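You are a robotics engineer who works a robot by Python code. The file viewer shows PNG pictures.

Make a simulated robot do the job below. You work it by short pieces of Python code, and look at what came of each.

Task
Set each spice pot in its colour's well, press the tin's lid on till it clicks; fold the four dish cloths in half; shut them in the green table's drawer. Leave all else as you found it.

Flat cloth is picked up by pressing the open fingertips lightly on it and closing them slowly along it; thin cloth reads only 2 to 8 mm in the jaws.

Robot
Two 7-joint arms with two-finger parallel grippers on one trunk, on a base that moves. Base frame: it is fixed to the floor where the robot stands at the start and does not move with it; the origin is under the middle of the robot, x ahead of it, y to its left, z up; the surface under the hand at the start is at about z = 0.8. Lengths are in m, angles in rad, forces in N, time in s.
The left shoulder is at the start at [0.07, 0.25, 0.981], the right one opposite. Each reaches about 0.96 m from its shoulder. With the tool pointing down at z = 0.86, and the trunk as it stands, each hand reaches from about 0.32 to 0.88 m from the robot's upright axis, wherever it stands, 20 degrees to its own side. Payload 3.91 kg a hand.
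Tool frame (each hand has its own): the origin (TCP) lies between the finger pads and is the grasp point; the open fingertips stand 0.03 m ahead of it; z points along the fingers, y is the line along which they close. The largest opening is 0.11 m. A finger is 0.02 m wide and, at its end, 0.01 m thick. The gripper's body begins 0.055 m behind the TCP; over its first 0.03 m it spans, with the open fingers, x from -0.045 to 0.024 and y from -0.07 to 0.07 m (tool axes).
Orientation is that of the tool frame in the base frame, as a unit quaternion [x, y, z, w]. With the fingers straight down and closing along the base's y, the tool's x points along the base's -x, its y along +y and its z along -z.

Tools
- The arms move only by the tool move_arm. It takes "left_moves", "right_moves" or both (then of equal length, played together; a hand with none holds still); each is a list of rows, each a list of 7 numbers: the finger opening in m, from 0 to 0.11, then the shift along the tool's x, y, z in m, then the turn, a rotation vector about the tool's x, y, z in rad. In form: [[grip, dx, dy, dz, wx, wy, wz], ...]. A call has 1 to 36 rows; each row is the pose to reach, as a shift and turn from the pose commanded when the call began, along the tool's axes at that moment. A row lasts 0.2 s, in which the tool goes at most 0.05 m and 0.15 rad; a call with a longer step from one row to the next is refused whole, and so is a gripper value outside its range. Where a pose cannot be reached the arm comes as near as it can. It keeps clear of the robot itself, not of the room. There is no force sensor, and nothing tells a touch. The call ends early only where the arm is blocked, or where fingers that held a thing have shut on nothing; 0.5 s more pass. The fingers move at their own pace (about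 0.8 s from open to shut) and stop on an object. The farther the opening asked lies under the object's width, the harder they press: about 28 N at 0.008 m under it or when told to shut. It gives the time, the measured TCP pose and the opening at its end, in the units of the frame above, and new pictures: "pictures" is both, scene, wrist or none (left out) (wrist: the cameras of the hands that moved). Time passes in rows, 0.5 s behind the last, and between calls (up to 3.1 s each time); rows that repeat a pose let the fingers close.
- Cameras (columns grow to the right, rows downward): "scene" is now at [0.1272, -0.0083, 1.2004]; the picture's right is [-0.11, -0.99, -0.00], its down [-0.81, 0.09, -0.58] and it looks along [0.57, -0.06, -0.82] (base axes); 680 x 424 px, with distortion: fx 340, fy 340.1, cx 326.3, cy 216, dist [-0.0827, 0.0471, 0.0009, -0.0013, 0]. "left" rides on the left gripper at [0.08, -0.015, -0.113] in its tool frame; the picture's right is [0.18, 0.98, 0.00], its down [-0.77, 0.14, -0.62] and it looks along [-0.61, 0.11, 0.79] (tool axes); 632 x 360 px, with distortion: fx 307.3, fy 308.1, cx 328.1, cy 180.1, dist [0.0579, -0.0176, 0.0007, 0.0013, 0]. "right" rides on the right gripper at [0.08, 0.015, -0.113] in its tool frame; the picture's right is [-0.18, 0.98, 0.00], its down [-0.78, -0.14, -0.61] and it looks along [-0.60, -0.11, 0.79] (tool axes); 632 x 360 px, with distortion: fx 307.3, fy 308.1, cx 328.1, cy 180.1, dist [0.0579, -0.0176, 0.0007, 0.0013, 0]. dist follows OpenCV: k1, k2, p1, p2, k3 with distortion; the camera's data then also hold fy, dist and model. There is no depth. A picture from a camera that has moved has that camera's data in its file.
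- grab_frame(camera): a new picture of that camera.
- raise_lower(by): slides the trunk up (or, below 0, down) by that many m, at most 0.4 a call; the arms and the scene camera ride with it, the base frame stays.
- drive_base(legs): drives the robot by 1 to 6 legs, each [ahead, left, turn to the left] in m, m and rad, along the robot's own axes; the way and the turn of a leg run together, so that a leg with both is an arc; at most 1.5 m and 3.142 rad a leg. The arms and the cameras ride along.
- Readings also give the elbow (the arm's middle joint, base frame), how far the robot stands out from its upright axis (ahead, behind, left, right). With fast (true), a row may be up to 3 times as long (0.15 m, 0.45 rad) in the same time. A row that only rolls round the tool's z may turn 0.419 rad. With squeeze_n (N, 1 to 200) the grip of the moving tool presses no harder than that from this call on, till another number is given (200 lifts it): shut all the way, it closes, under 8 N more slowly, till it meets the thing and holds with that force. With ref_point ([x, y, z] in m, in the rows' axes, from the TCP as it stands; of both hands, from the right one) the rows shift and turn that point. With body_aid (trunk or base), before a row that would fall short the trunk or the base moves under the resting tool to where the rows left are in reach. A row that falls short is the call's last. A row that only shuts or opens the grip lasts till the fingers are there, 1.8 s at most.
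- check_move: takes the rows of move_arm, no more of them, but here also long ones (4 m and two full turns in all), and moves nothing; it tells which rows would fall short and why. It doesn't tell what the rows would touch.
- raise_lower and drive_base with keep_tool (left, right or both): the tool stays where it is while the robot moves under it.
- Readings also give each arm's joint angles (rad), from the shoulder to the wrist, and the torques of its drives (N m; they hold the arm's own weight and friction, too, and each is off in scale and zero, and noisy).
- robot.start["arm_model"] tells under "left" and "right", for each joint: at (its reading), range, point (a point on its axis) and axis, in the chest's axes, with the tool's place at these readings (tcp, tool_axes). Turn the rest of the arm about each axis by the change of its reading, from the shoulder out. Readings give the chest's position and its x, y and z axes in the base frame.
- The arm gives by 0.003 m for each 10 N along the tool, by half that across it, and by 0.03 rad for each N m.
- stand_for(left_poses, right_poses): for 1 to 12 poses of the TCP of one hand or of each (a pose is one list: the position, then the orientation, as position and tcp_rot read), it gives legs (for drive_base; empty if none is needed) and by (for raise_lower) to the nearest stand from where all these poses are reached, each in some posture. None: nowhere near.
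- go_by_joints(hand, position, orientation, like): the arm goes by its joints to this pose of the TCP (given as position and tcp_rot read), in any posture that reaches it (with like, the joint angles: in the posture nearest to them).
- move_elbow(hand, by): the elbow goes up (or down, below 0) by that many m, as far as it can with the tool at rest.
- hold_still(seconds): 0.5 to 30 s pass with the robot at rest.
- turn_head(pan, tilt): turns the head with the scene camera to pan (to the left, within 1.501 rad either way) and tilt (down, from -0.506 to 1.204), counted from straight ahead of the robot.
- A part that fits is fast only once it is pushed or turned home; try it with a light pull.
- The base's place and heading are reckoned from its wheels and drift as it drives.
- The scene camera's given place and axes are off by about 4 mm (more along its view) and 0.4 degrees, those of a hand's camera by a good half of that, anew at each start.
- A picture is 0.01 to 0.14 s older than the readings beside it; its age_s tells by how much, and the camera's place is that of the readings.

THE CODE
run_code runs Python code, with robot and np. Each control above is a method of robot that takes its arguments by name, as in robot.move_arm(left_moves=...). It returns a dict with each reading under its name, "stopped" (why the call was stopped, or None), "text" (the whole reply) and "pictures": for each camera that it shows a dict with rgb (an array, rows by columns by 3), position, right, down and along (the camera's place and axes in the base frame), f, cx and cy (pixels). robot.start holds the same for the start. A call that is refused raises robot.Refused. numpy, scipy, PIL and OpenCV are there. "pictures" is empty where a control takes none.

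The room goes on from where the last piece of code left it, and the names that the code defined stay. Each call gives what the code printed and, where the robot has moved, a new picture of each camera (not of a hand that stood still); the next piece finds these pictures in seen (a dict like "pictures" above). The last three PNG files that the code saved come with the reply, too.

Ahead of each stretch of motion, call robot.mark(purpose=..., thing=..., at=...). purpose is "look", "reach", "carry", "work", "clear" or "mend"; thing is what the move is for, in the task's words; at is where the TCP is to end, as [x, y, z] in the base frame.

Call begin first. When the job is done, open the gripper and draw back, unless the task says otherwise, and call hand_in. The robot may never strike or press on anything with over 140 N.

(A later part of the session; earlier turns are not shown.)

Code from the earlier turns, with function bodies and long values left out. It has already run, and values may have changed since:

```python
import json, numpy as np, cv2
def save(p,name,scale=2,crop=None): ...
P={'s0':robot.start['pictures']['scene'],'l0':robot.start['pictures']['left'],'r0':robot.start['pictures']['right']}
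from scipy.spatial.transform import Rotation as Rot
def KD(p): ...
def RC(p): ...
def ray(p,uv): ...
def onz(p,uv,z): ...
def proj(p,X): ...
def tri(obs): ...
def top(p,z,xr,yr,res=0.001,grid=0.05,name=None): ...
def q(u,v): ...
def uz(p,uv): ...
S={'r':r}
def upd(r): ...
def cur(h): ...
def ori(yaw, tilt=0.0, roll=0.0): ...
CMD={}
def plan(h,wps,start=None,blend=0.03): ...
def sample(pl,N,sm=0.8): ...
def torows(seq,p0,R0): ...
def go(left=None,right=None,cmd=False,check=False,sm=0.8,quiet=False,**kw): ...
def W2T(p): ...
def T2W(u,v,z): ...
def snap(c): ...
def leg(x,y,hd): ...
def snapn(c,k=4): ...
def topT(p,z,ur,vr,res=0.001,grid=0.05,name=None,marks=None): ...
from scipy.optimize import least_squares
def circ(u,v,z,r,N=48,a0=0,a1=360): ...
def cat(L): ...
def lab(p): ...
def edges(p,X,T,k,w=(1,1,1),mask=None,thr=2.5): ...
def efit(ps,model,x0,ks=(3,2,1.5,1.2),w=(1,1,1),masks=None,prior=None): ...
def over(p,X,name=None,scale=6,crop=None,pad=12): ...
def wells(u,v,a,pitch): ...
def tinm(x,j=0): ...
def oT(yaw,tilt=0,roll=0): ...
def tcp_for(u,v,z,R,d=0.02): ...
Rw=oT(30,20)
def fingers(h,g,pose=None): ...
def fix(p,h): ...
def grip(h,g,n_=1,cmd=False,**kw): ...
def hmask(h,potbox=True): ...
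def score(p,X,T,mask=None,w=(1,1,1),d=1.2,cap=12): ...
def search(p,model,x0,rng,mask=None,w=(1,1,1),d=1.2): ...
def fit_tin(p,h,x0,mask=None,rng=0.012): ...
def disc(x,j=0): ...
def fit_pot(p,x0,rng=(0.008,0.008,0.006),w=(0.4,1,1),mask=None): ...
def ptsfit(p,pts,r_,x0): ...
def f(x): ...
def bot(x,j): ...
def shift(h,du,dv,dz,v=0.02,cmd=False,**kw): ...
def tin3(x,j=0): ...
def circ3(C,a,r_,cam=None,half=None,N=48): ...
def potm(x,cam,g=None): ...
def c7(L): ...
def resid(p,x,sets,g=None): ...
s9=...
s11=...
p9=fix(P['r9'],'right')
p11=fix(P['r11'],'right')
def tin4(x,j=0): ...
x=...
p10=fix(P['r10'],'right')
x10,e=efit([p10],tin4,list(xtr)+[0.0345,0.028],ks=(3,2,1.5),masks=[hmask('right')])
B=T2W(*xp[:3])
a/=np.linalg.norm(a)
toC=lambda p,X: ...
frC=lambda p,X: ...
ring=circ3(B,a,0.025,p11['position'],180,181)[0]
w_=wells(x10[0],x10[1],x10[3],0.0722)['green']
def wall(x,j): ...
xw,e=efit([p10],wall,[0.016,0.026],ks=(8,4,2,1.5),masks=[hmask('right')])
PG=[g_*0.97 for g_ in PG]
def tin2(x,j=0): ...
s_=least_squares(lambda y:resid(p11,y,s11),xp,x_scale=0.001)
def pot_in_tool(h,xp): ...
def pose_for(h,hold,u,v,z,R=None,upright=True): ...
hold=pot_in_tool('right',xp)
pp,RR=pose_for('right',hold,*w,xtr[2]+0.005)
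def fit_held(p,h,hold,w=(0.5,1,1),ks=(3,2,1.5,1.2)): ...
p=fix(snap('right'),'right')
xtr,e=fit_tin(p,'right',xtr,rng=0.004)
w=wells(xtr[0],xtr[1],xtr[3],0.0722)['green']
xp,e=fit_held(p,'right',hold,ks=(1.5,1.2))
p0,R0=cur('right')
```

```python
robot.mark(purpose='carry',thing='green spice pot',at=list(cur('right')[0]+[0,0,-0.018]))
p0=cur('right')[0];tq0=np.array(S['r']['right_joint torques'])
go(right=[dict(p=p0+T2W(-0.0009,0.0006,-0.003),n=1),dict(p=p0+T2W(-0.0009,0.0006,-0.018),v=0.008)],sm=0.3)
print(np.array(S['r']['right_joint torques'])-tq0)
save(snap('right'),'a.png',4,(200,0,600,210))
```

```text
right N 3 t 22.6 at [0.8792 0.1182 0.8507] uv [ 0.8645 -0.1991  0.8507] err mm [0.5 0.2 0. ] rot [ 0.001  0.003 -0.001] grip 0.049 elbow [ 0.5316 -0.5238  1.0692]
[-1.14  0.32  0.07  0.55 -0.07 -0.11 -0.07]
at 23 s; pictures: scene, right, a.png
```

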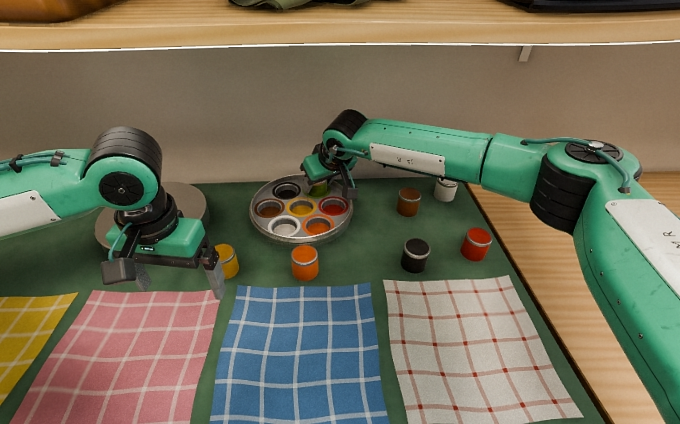

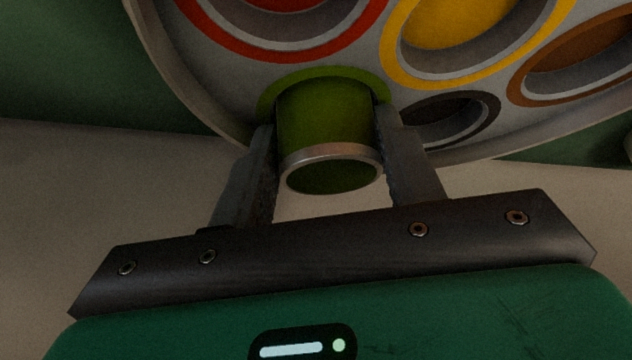

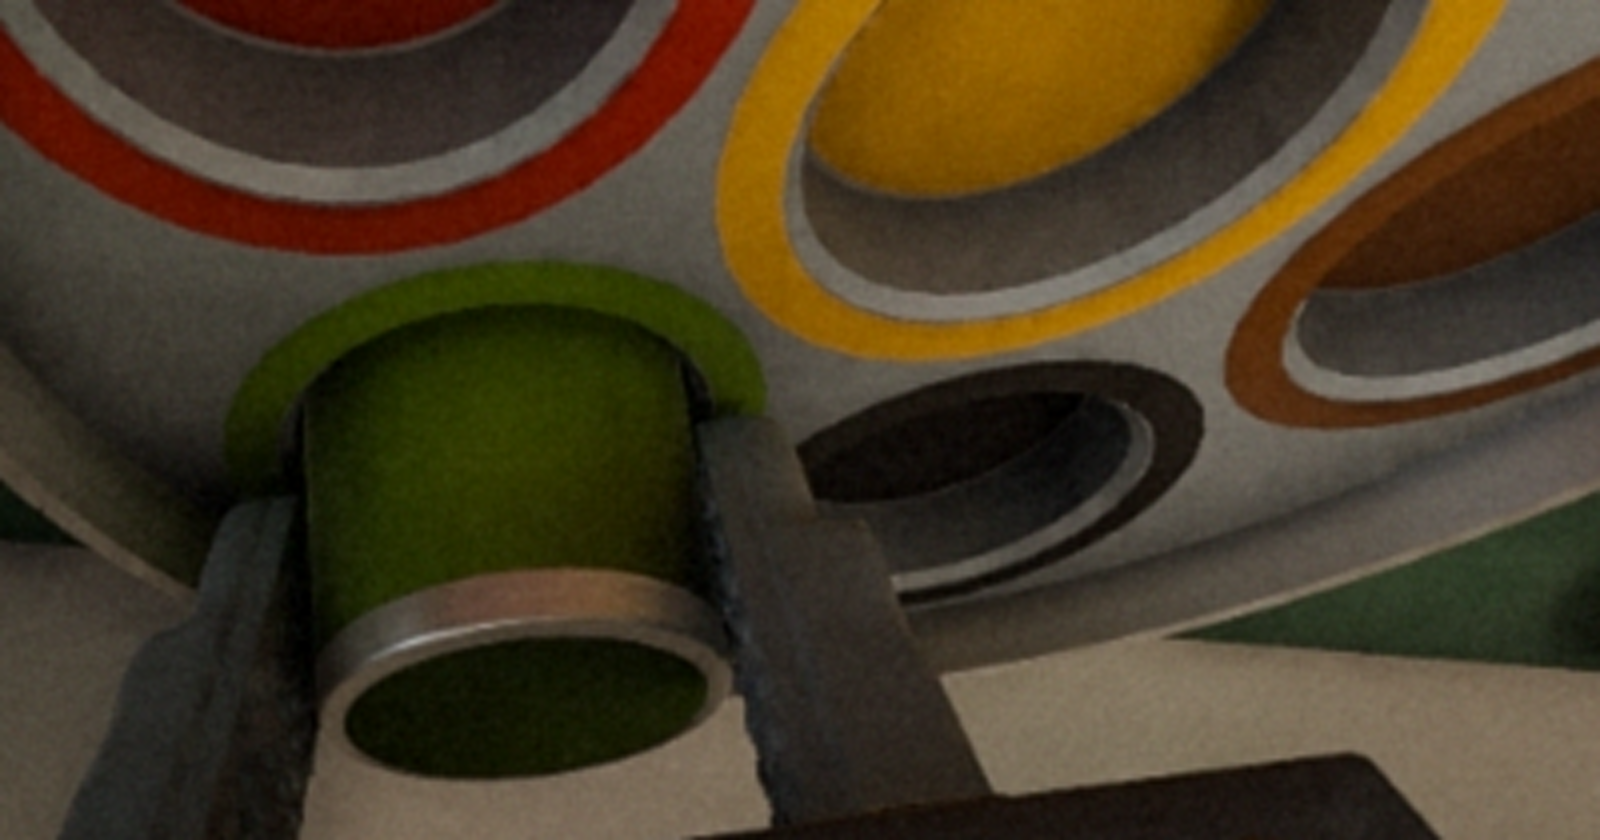

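```python
ZG=0.836
def release_to(h,nxt,R,thing,gopen=0.06,zup=0.895,g2=0.075,other=None):
    p0,R0=cur(h)
    robot.mark(purpose='clear',thing=thing[0],at=list(p0+[0,0,0.05]))
    grip(h,gopen)
    robot.mark(purpose='reach',thing=thing[1],at=list(tcp_for(*nxt,ZG,R)))
    up=p0.copy();up[2]=zup+0.019
    a={h:[dict(p=up,v=0.03),dict(p=tcp_for(*nxt,0.885,R),R=R,g=g2)]}
    if other: a.update(other)
    return go(**a)
def find_pot(h,c,z0=0.80,name='a.png',rng=0.012,p=None):
    p=fix(snap(h),h) if p is None else p
    m=lambda x,j:potm([x[0],x[1],x[2],0,0],p['position'])
    mk=np.ones((360,632),np.uint8);mk[200:]=0
    x=search(p,m,[c[0],c[1],z0],[(rng,0.001),(rng,0.001),(0.004,0.004)],mk,(0.6,1,1))
    x,e=efit([p],m,x,ks=(2,1.5,1.2),w=(0.5,1,1),prior=[0.01,0.01,0.003],masks=[mk])
    print('pot',x,e)
    if name: over(p,m(x,0)[0],name,5,pad=25)
    return x
release_to('right',(0.641,-0.378),Rw,('green spice pot','black spice pot'))
xb=find_pot('right',(0.641,-0.378))
```

```text
right grip 0.0595 t 23.2
right N 10 t 26.7 at [ 0.7287 -0.134   0.9023] uv [ 0.6348 -0.3821  0.9023] err mm [-0.  -0.7 -1.5] rot [ 0.002 -0.006 -0.002] grip 0.0759 elbow [ 0.3947 -0.7374  1.1189]
pot [ 0.6394 -0.3775  0.8003] (0.21, 108)
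at 27 s; pictures: scene, right, a.png
```

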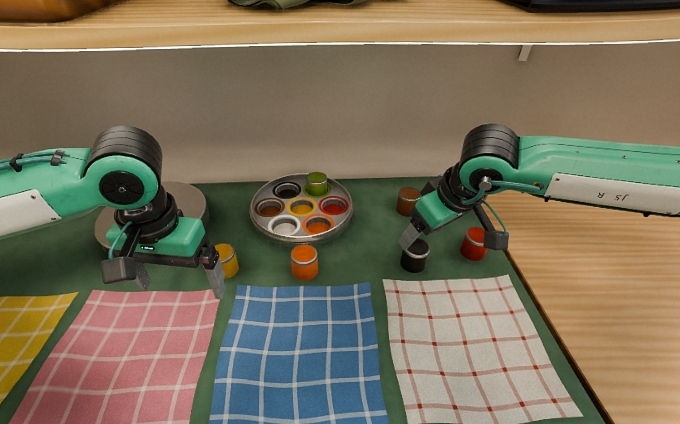

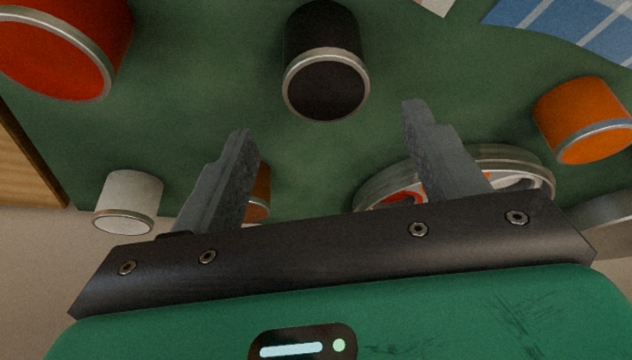

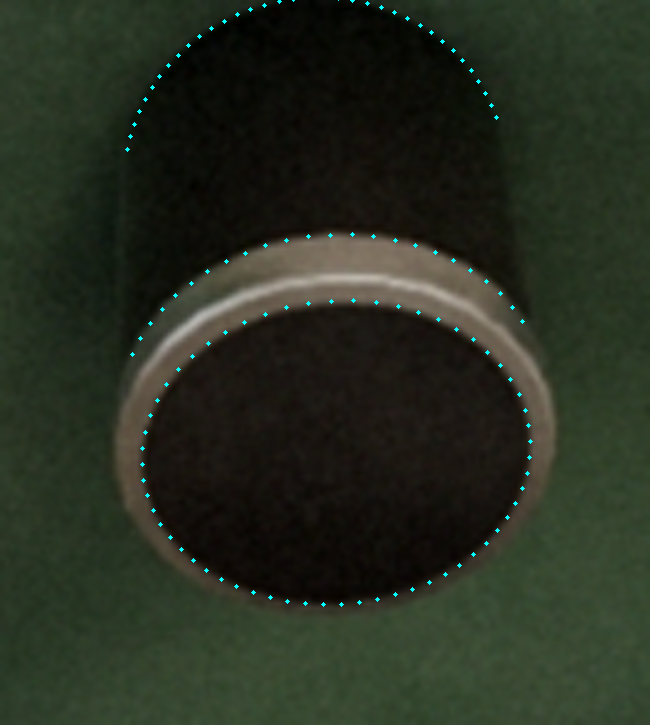

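```python
TIN={'right':xtr.copy()};HOLD={}
def pick(h,x,R,name):
    robot.mark(purpose='reach',thing=name+' spice pot',at=list(tcp_for(x[0],x[1],x[2]+0.036,R)))
    go(**{h:[dict(p=tcp_for(x[0],x[1],x[2]+0.062,R),R=R,v=0.03),dict(p=tcp_for(x[0],x[1],x[2]+0.036,R),v=0.02)]})
    r=grip(h,0.0,squeeze_n=15)
    assert 0.044<r[h+'_grip_width']<0.054
    p=fix(snap(h),h)
    hold=pot_in_tool(h,[x[0],x[1],x[2],0,0]);hold=(hold[0]*[1,0,1],hold[1])
    p0,R0=cur(h);B=W2T(p0+R0.apply(hold[0]))
    m=lambda y,j:potm([y[0],y[1],y[2],0,0],p['position'])
    y=search(p,m,B,[(0.004,0.001),(0.004,0.001),(0,1)],None,(0.6,1,1))
    y,e=efit([p],m,y,ks=(2,1.5,1.2),w=(0.5,1,1),prior=[0.01,0.01,0.002])
    HOLD[h]=pot_in_tool(h,[*y,0,0]);print('held',y,e,HOLD[h])
def carry(h,name,R=None,other=None,hov=0.007):
    T_=TIN[h];w=wells(T_[0],T_[1],T_[3],0.0722)[name];hold=HOLD[h];p0,R0=cur(h)
    pe,Re=pose_for(h,hold,*w,T_[2]+hov,R);robot.mark(purpose='carry',thing=name+' spice pot',at=list(pe-[0,0,0.022]))
    zt=pe[2]+(0.872-T_[2]-hov)
    a={h:[dict(p=[p0[0],p0[1],zt-0.003],v=0.03),dict(p=[pe[0],pe[1],zt],R=Re),dict(p=[pe[0],pe[1],zt-0.02],v=0.02),dict(p=pe,v=0.018)]}
    if other: a.update(other)
    go(**a,sm=0.6)
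    return look(h,name)
def look(h,name):
    p=fix(snap(h),h);T_,e=fit_tin(p,h,TIN[h],rng=0.006);w=wells(T_[0],T_[1],T_[3],0.0722)[name]
    xp,e2=fit_held(p,h,HOLD[h],ks=(1.5,1.2));p0,R0=cur(h);pr=W2T(p0+R0.apply(HOLD[h][0]))
    print('tin',T_,e,'well',w,'\npot',xp,e2,'pred',pr,'\noff mm',(w-xp[:2])*1000,(w-pr[:2])*1000,'height',xp[2]-T_[2])
    over(p,np.vstack([tin2(T_)[0],potm(xp,p['position'])[0]]),'a.png',4,crop=(150,0,550,210))
    S['look']=(T_,w,(xp[:3]+pr)/2);return S['look']
def insert(h,depth=0.015):
    T_,w,B=S['look'];TIN[h]=T_;p0=cur(h)[0];tq0=np.array(S['r'][h+'_joint torques']);d=w-B[:2];dz=B[2]-T_[2]+depth
    go(**{h:[dict(p=p0+T2W(d[0],d[1],-0.002),n=1),dict(p=p0+T2W(d[0],d[1],-dz),v=0.009)]},sm=0.3)
    dt=np.array(S['r'][h+'_joint torques'])-tq0;ez=cur(h)[0][2]-CMD[h][0][2];print('dtorque',dt,'ez',ez)
    return ez<0.0022 and abs(dt[0])<5
pick('right',xb,Rw,'black');carry('right','black')
```

```text
right N 3 t 27.7 at [ 0.7278 -0.1335  0.855 ] uv [ 0.6341 -0.3813  0.855 ] err mm [ 0.7 -0.1 -0.1] rot [-0.002  0.004 -0.002] grip 0.0759 elbow [ 0.3998 -0.7349  1.0981]
right grip 0.049 t 29.3
held [ 0.6396 -0.3772  0.8001] (0.2, 119) (array([0.0121, 0.0007, 0.0545]), array([-0.3435, -0.0009, -0.9392]))
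right N 14 t 33.2 at [0.8542 0.1865 0.8785] uv [ 0.8651 -0.1263  0.8785] err mm [ 0.  -0.8 -1. ] rot [-0.003  0.001 -0.   ] grip 0.049 elbow [ 0.5434 -0.4213  1.0882]
tin [ 0.811  -0.1594  0.8195  0.0018] (0.25, 159) well [ 0.8734 -0.1232] 
pot [ 0.8707 -0.1223  0.8233  0.0032  0.0054] (0.14, 88) pred [ 0.8711 -0.1222  0.8231] 
off mm [ 2.7432 -0.8555] [ 2.3374 -0.9696] height 0.0038643700732163833
at 33 s; pictures: scene, right, a.png
```

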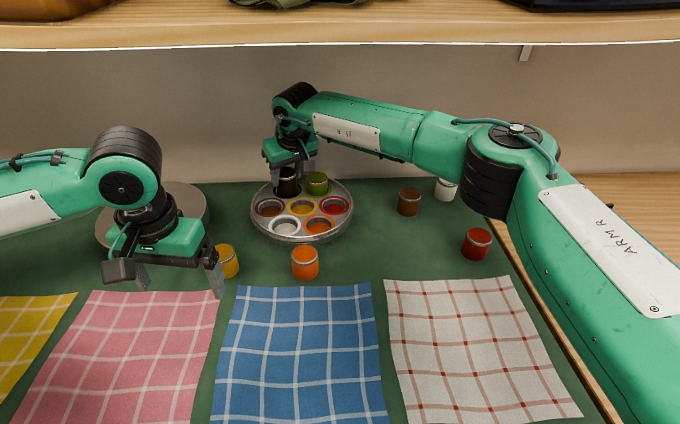

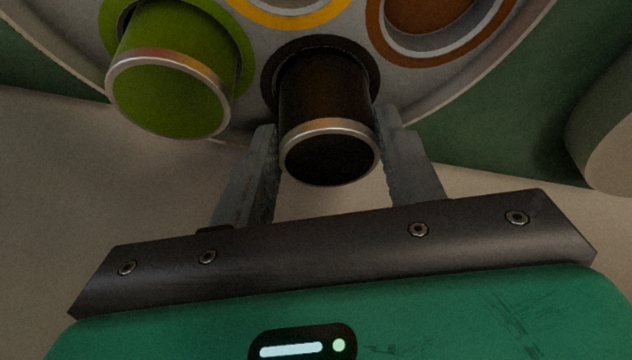

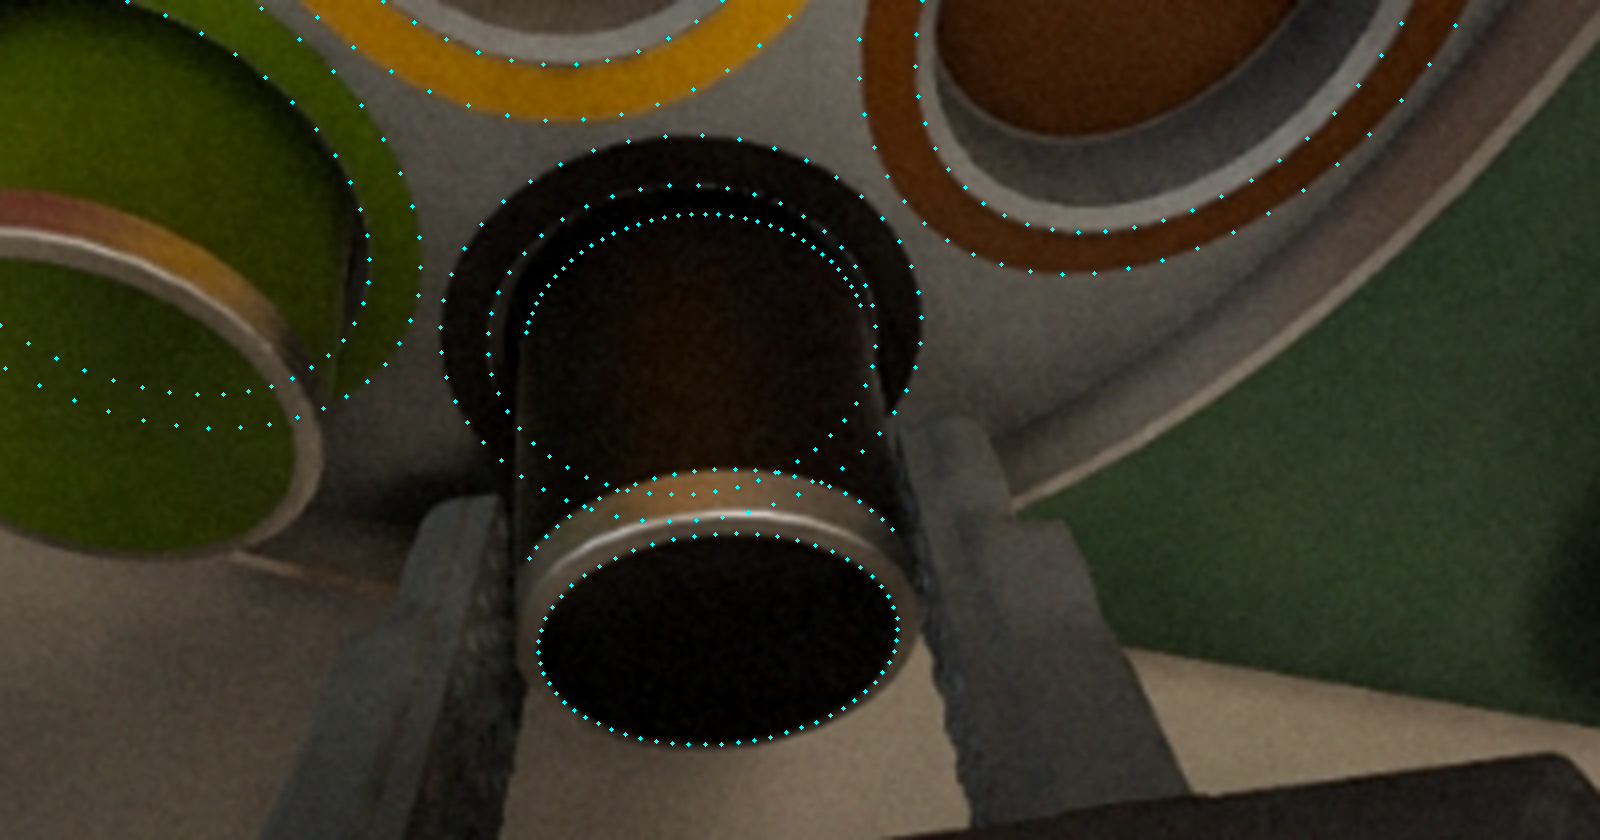

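```python
if insert('right'):
    release_to('right',(0.804,-0.403),Rw,('black spice pot','brown spice pot'))
    xb=find_pot('right',(0.804,-0.403))
```

```text
right N 3 t 34.2 at [0.8569 0.1869 0.8596] uv [ 0.8678 -0.1269  0.8596] err mm [ 0.   0.4 -0.1] rot [0. 0. 0.] grip 0.049 elbow [ 0.5436 -0.4182  1.0768]
dtorque [ 0.97  0.82 -0.32  0.59 -0.17 -0.13  0.05] ez -0.0001489919206768553
right grip 0.0598 t 34.7
right N 10 t 38.1 at [ 0.8897 -0.0988  0.9032] uv [ 0.7979 -0.4058  0.9032] err mm [-0.4  0.5 -0.6] rot [ 0.005  0.003 -0.002] grip 0.0759 elbow [ 0.4543 -0.6774  1.1041]
pot [ 0.8044 -0.404   0.8002] (0.2, 113)
at 38 s; pictures: scene, right, a.png
```

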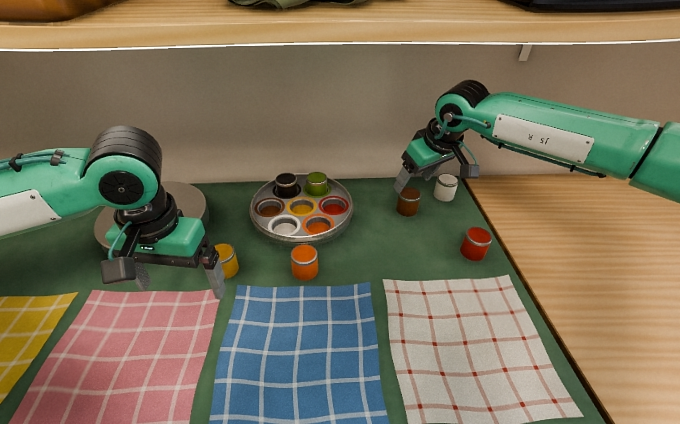

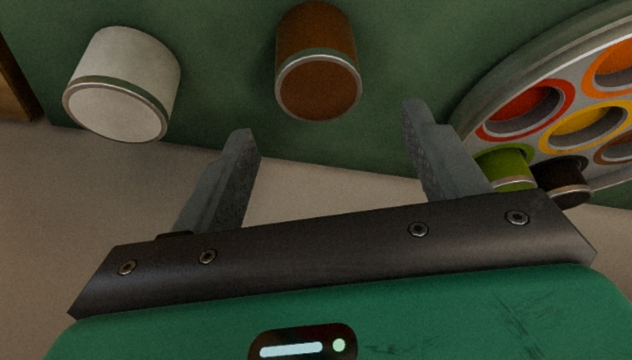

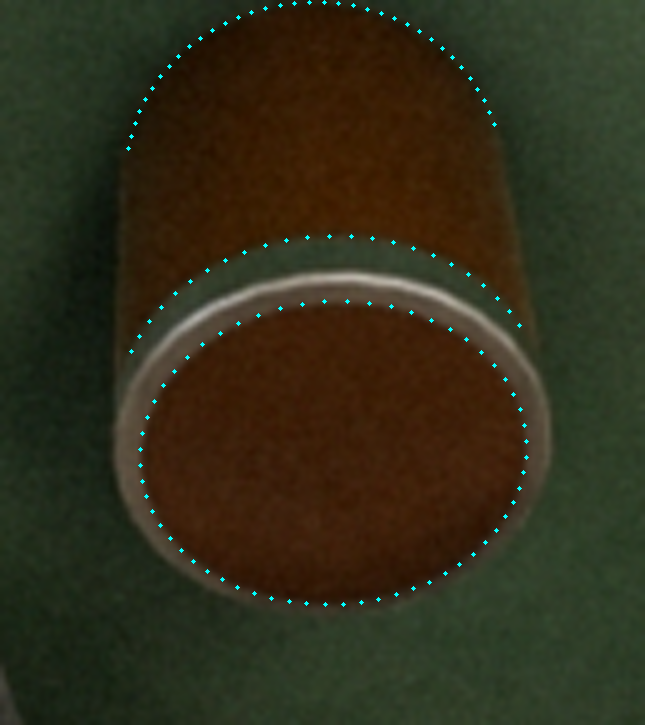

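```python
def pick(h,x,R,name,gz=0.039):
    robot.mark(purpose='reach',thing=name+' spice pot',at=list(tcp_for(x[0],x[1],x[2]+gz,R)))
    go(**{h:[dict(p=tcp_for(x[0],x[1],x[2]+0.064,R),R=R,v=0.03),dict(p=tcp_for(x[0],x[1],x[2]+gz,R),v=0.02)]})
    r=grip(h,0.0,squeeze_n=15)
    assert 0.044<r[h+'_grip_width']<0.054
    p=fix(snap(h),h)
    hold=pot_in_tool(h,[x[0],x[1],x[2],0,0]);hold=(hold[0]*[1,0,1],hold[1])
    p0,R0=cur(h);B=W2T(p0+R0.apply(hold[0]))
    m=lambda y,j:potm([y[0],y[1],y[2],0,0],p['position'])
    y=search(p,m,B,[(0.004,0.001),(0.004,0.001),(0,1)],None,(0.6,1,1))
    y,e=efit([p],m,y,ks=(2,1.5,1.2),w=(0.5,1,1),prior=[0.01,0.01,0.002])
    HOLD[h]=pot_in_tool(h,[*y,0,0]);print('held',y,e,HOLD[h])
pick('right',xb,Rw,'brown');carry('right','brown',hov=0.009)
```

```text
right N 2 t 38.9 at [ 0.8903 -0.0998  0.8573] uv [ 0.7981 -0.407   0.8573] err mm [-0.5  0.3 -0.7] rot [-0.003  0.001 -0.003] grip 0.0759 elbow [ 0.4575 -0.6753  1.0881]
right grip 0.0493 t 40.5
held [ 0.804  -0.403   0.7996] (0.24, 118) (array([0.0129, 0.0006, 0.0573]), array([-0.3392, -0.0013, -0.9407]))
right N 13 t 44.3 at [0.7856 0.1974 0.8861] uv [ 0.8048 -0.092   0.8861] err mm [ 0.3 -0.6 -0.6] rot [-0.003 -0.003 -0.001] grip 0.0493 elbow [ 0.5428 -0.4342  1.101 ]
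tin [ 0.8102 -0.1586  0.8203 -0.0025] (0.25, 270) well [ 0.8104 -0.0864] 
pot [ 0.8108 -0.0884  0.8283 -0.0101  0.0102] (0.19, 124) pred [ 0.811  -0.0881  0.8278] 
off mm [-0.3997  1.9729] [-0.628   1.7368] height 0.00795519184248894
at 44 s; pictures: scene, right, a.png
```

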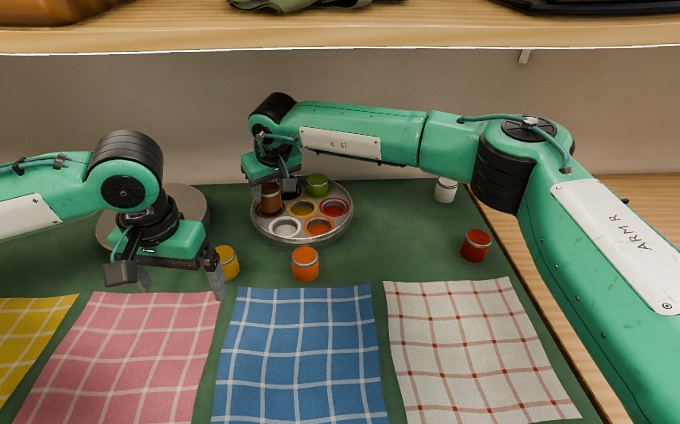

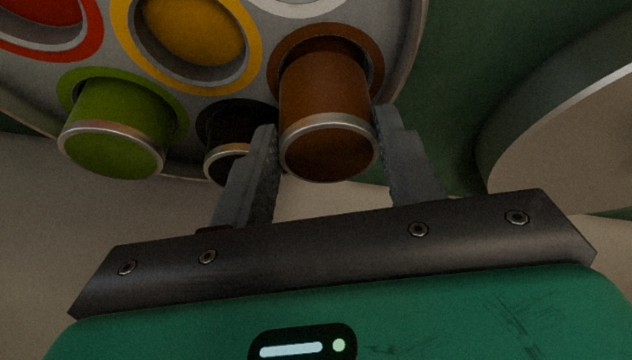

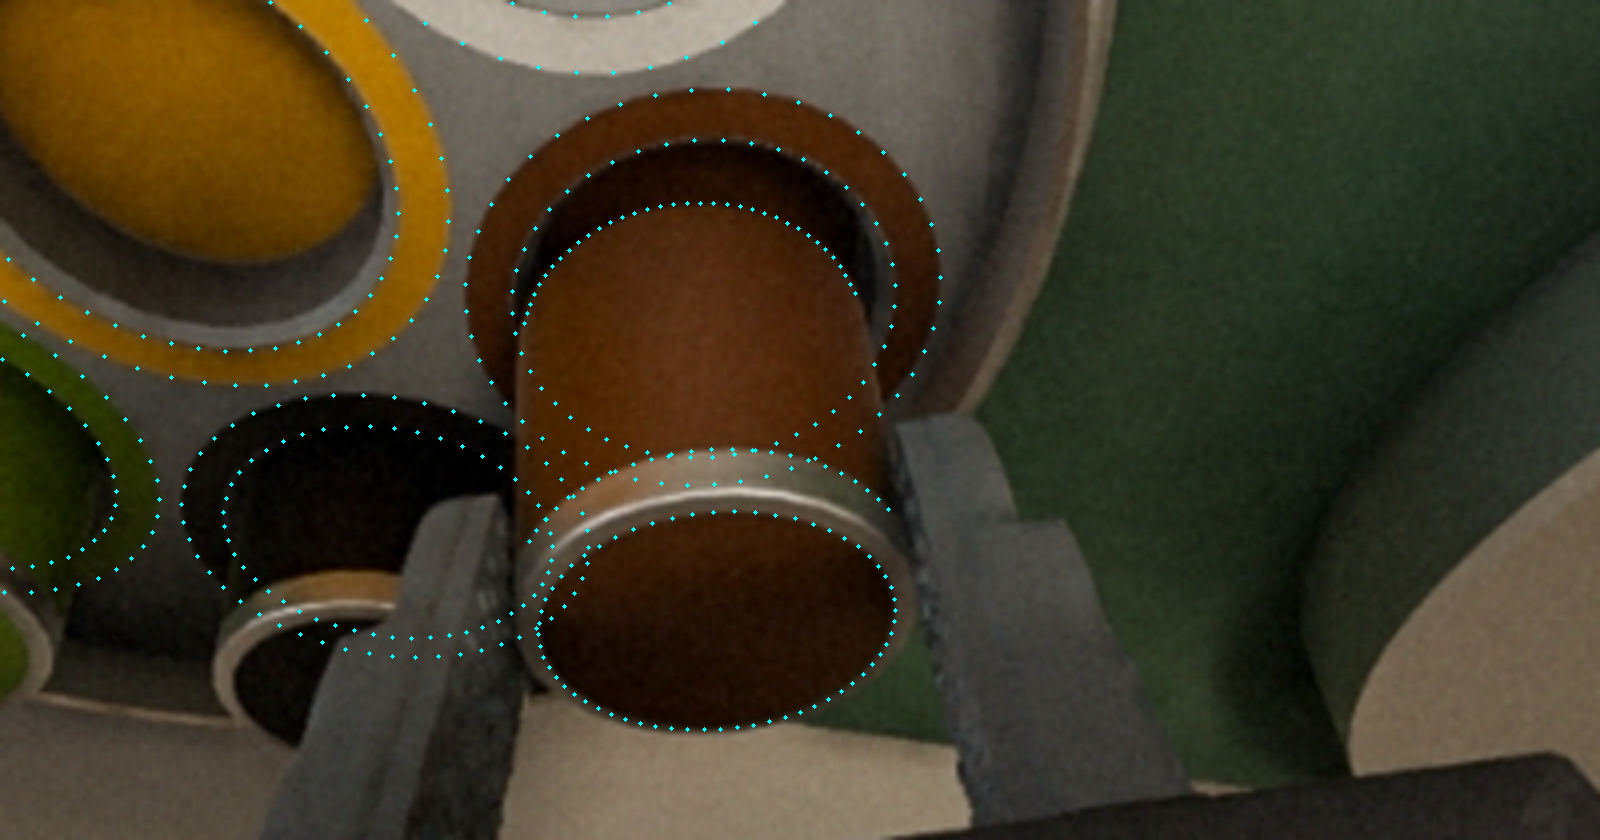

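```python
Rl=oT(-30,20)
if insert('right',0.014):
    release_to('right',(0.664,-0.511),Rw,('brown spice pot','red and yellow spice pots'),gopen=0.057,other={'left':[dict(p=tcp_for(0.648,-0.010,0.885,Rl),R=Rl,g=0.075)]})
    xr=find_pot('right',(0.664,-0.511));xy=find_pot('left',(0.648,-0.010),name='b.png')
```

```text
right N 4 t 45.5 at [0.7838 0.1988 0.8645] uv [ 0.8036 -0.09    0.8645] err mm [-0.7 -0.2  0.1] rot [0. 0. 0.] grip 0.0493 elbow [ 0.5435 -0.4322  1.0901]
dtorque [-0.06 -0.07  0.06  0.5   0.02  0.03  0.03] ez 0.00012384541628984724
right grip 0.057 t 46.2
left N 13 t 50.3 at [0.604  0.2187 0.9039] uv [ 0.6423 -0.0081  0.9039] err mm [ 0.8 -1.3  0.1] rot [0.003 0.004 0.001] grip 0.0749 elbow [0.4228 0.3568 1.057 ]
right N 13 t 50.3 at [ 0.7987 -0.2493  0.9024] uv [ 0.6597 -0.5147  0.9024] err mm [ 1.6  0.4 -1.4] rot [0.006 0.002 0.007] grip 0.0763 elbow [ 0.318  -0.7876  1.108 ]
pot [ 0.6616 -0.5092  0.8007] (0.13, 106)
pot [ 0.6542 -0.0035  0.7983] (0.1, 115)
at 50 s; pictures: scene, right, left, a.png, b.png
```

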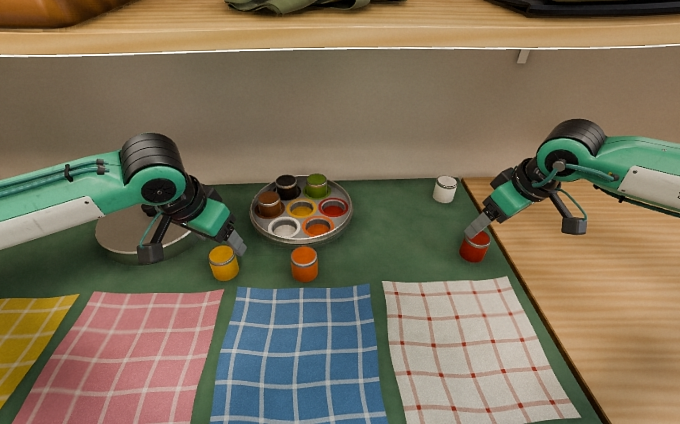

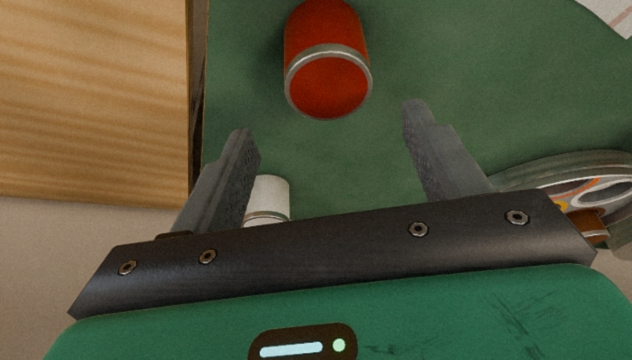

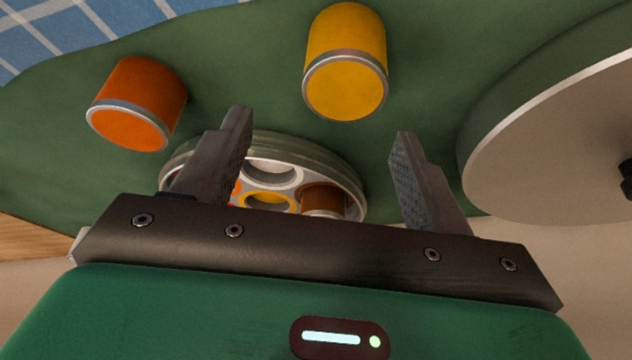

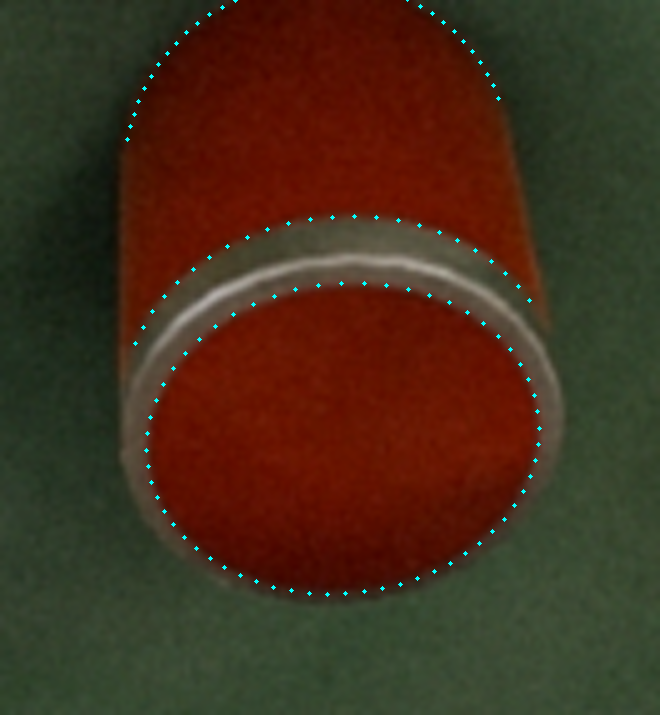

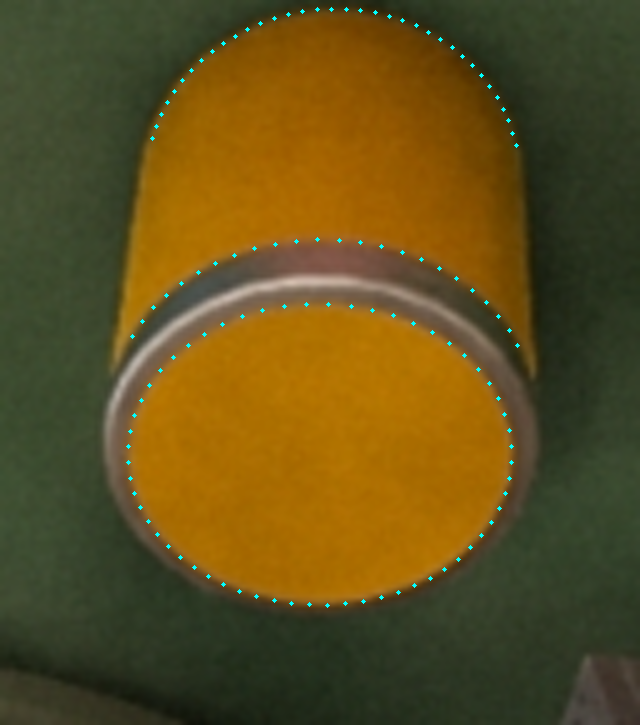

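```python
xo=find_pot('left',(0.64,-0.153),name='b.png',rng=0.01)
TIN['left']=np.array([0.812,-0.151,0.818,0.002])
pick('left',xy,Rl,'yellow');carry('left','yellow',hov=0.014)
```

```text
pot [ 0.6439 -0.1582  0.797 ] (0.18, 123)
left N 3 t 51.4 at [0.6066 0.2277 0.8554] uv [ 0.6479 -0.0006  0.8554] err mm [-0.1 -0.6 -0.7] rot [-0.    -0.008 -0.001] grip 0.0749 elbow [0.4147 0.3611 1.034 ]
left grip 0.049 t 52.9
held [ 0.6548 -0.0028  0.7973] (0.08, 122) (array([0.0139, 0.0008, 0.0577]), array([-0.3439,  0.0007, -0.939 ]))
left N 10 t 55.9 at [0.8057 0.1448 0.8911] uv [ 0.8051 -0.1483  0.8911] err mm [-0.6 -0.2  0.1] rot [0. 0. 0.] grip 0.049 elbow [0.5257 0.1847 1.0532]
tin [ 0.8178 -0.1525  0.8169 -0.0127] (0.25, 230) well [ 0.8178 -0.1525] 
pot [ 0.8116 -0.1508  0.8319  0.0044  0.0005] (0.14, 125) pred [ 0.8113 -0.151   0.8321] 
off mm [ 6.25   -1.6571] [ 6.5015 -1.5007] height 0.015000769868969921
at 56 s; pictures: scene, left, b.png, a.png
```

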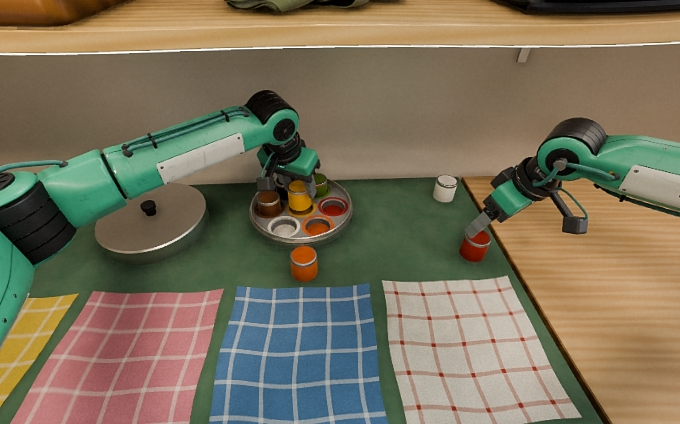

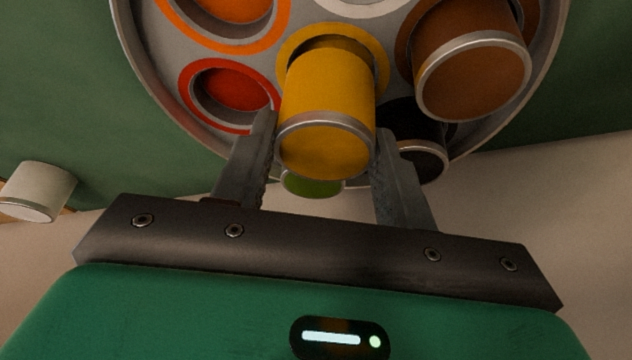

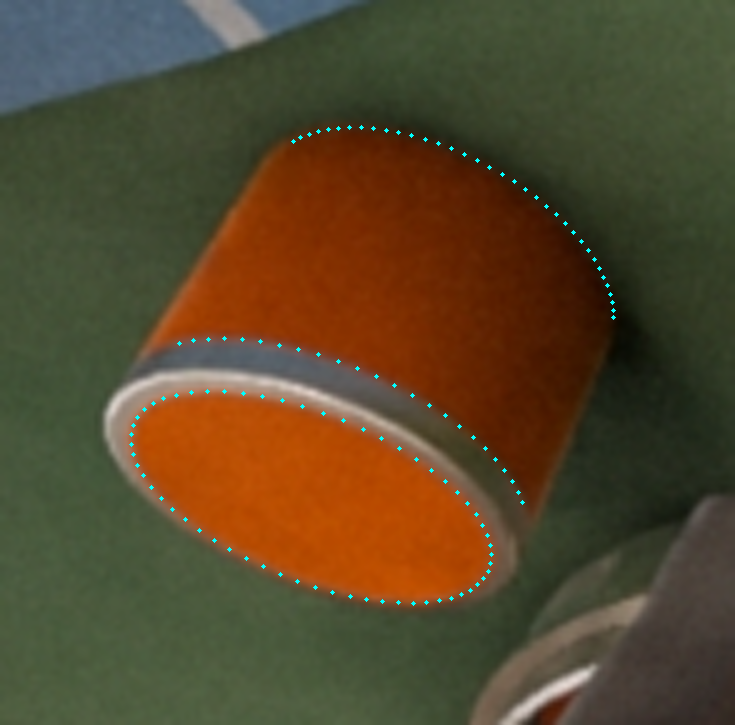

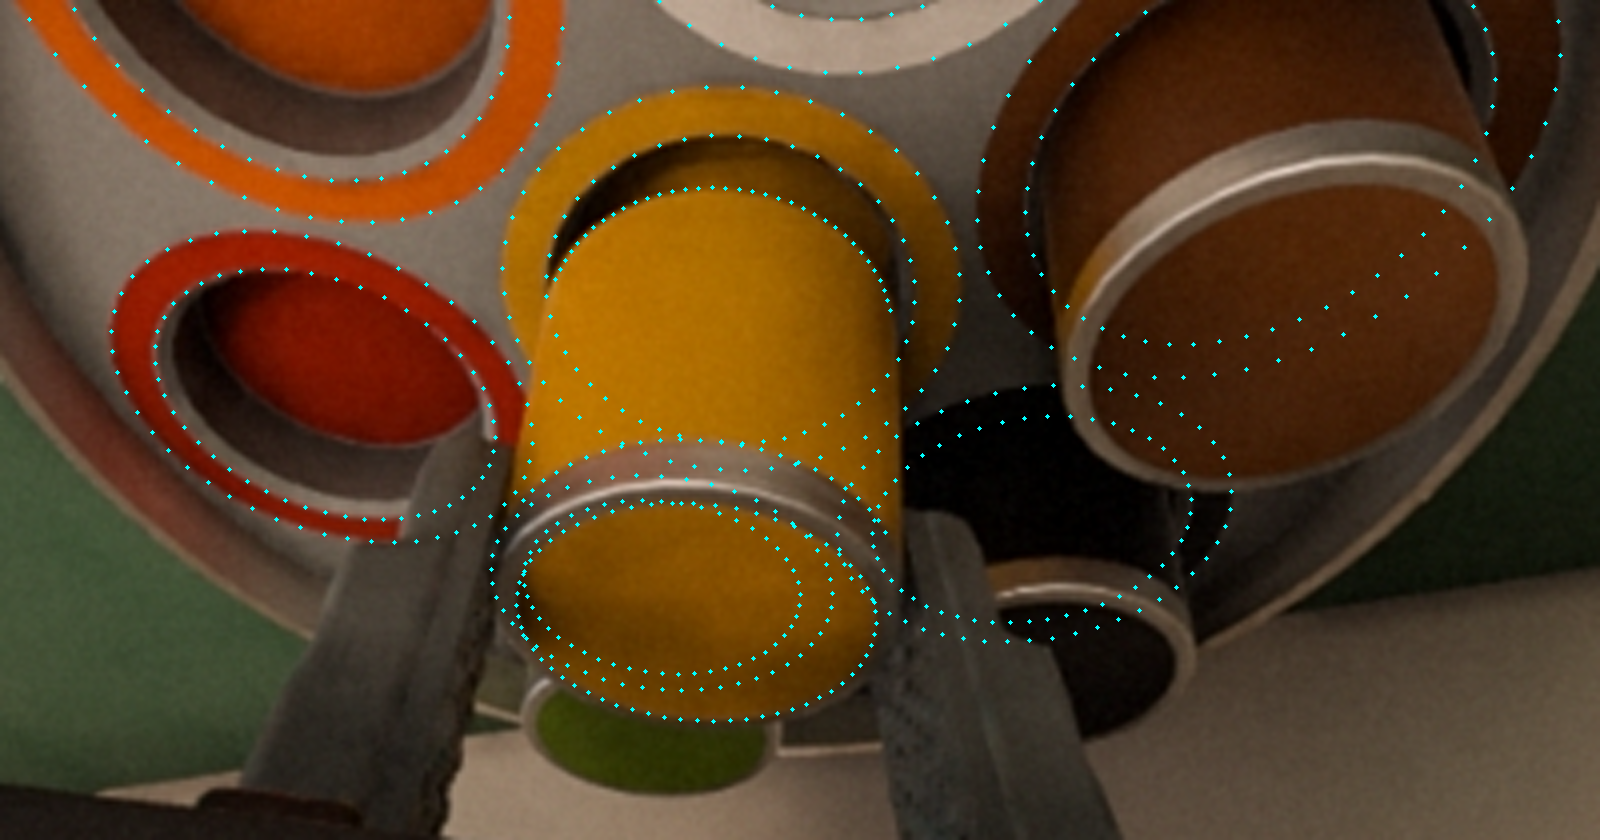

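```python
def insert(h,depth=0.014):
    T_,w,B=S['look'];TIN[h]=T_;p0=cur(h)[0];tq0=np.array(S['r'][h+'_joint torques']);d=w-B[:2];hh=B[2]-T_[2];dz=hh+depth
    go(**{h:[dict(p=p0+T2W(d[0],d[1],-max(hh-0.007,0.001)),n=1),dict(p=p0+T2W(d[0],d[1],-dz),v=0.008)]},sm=0.3)
    dt=np.array(S['r'][h+'_joint torques'])-tq0;ez=cur(h)[0][2]-CMD[h][0][2];print('dtorque',dt,'ez',ez)
    return ez<0.0022 and abs(dt[0])<5
if insert('left'):
    release_to('left',(0.645,-0.157),Rl,('yellow spice pot','orange spice pot'),gopen=0.056)
    xo=find_pot('left',(0.645,-0.157),0.798)
```

```text
left N 4 t 57.1 at [0.8128 0.1461 0.8624] uv [ 0.8122 -0.1496  0.8624] err mm [0.6 0.5 0.4] rot [0. 0. 0.] grip 0.049 elbow [0.5256 0.1784 1.0371]
dtorque [ 1.42 -0.44 -0.19  0.47 -0.02 -0.15  0.05] ez 0.00041338602301521643
left grip 0.056 t 57.6
left N 7 t 59.5 at [0.6521 0.0812 0.9037] uv [ 0.6389 -0.1537  0.9037] err mm [-0.1 -0.2 -0.1] rot [-0.002 -0.004  0.003] grip 0.0749 elbow [0.5038 0.2421 1.054 ]
pot [ 0.6441 -0.1584  0.7978] (0.06, 105)
at 59 s; pictures: scene, left, a.png
```

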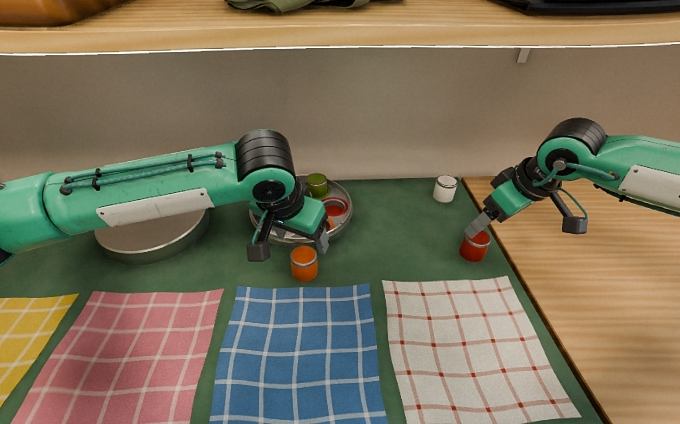

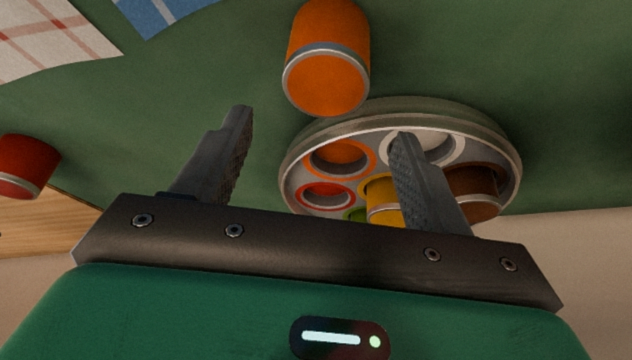

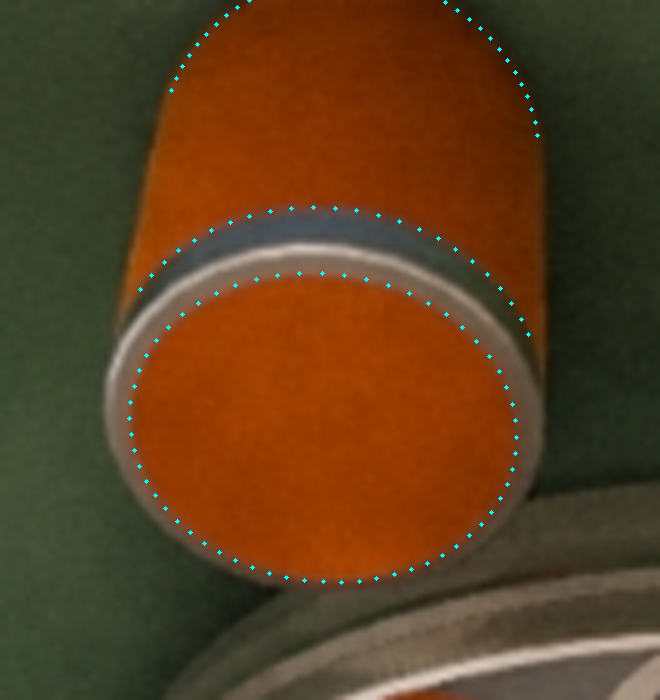

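```python
pick('left',xo,Rl,'orange');carry('left','orange',R=oT(-8,20),hov=0.009)
```

```text
left N 3 t 60.5 at [0.6516 0.08   0.8552] uv [ 0.638  -0.1546  0.8552] err mm [-0.3  0.2 -0.4] rot [-0.004  0.001  0.   ] grip 0.0749 elbow [0.5013 0.242  1.032 ]
left grip 0.0493 t 62.0
held [ 0.6444 -0.158   0.7971] (0.17, 123) (array([0.013 , 0.0007, 0.0576]), array([-0.3437,  0.0027, -0.9391]))
left N 9 t 64.1 at [0.7665 0.0875 0.8831] uv [ 0.7482 -0.1881  0.8831] err mm [ 1.1 -0.1 -1.4] rot [ 0.002  0.003 -0.008] grip 0.0493 elbow [0.5319 0.1611 1.0509]
tin [ 0.8172 -0.1522  0.817  -0.0125] (0.25, 223) well [ 0.7542 -0.1875] 
pot [ 0.7556 -0.1883  0.8248 -0.0006 -0.0051] (0.14, 111) pred [ 0.7557 -0.1882  0.8245] 
off mm [-1.3876  0.8372] [-1.513   0.7332] height 0.007809507558091178
at 64 s; pictures: scene, left, a.png
```

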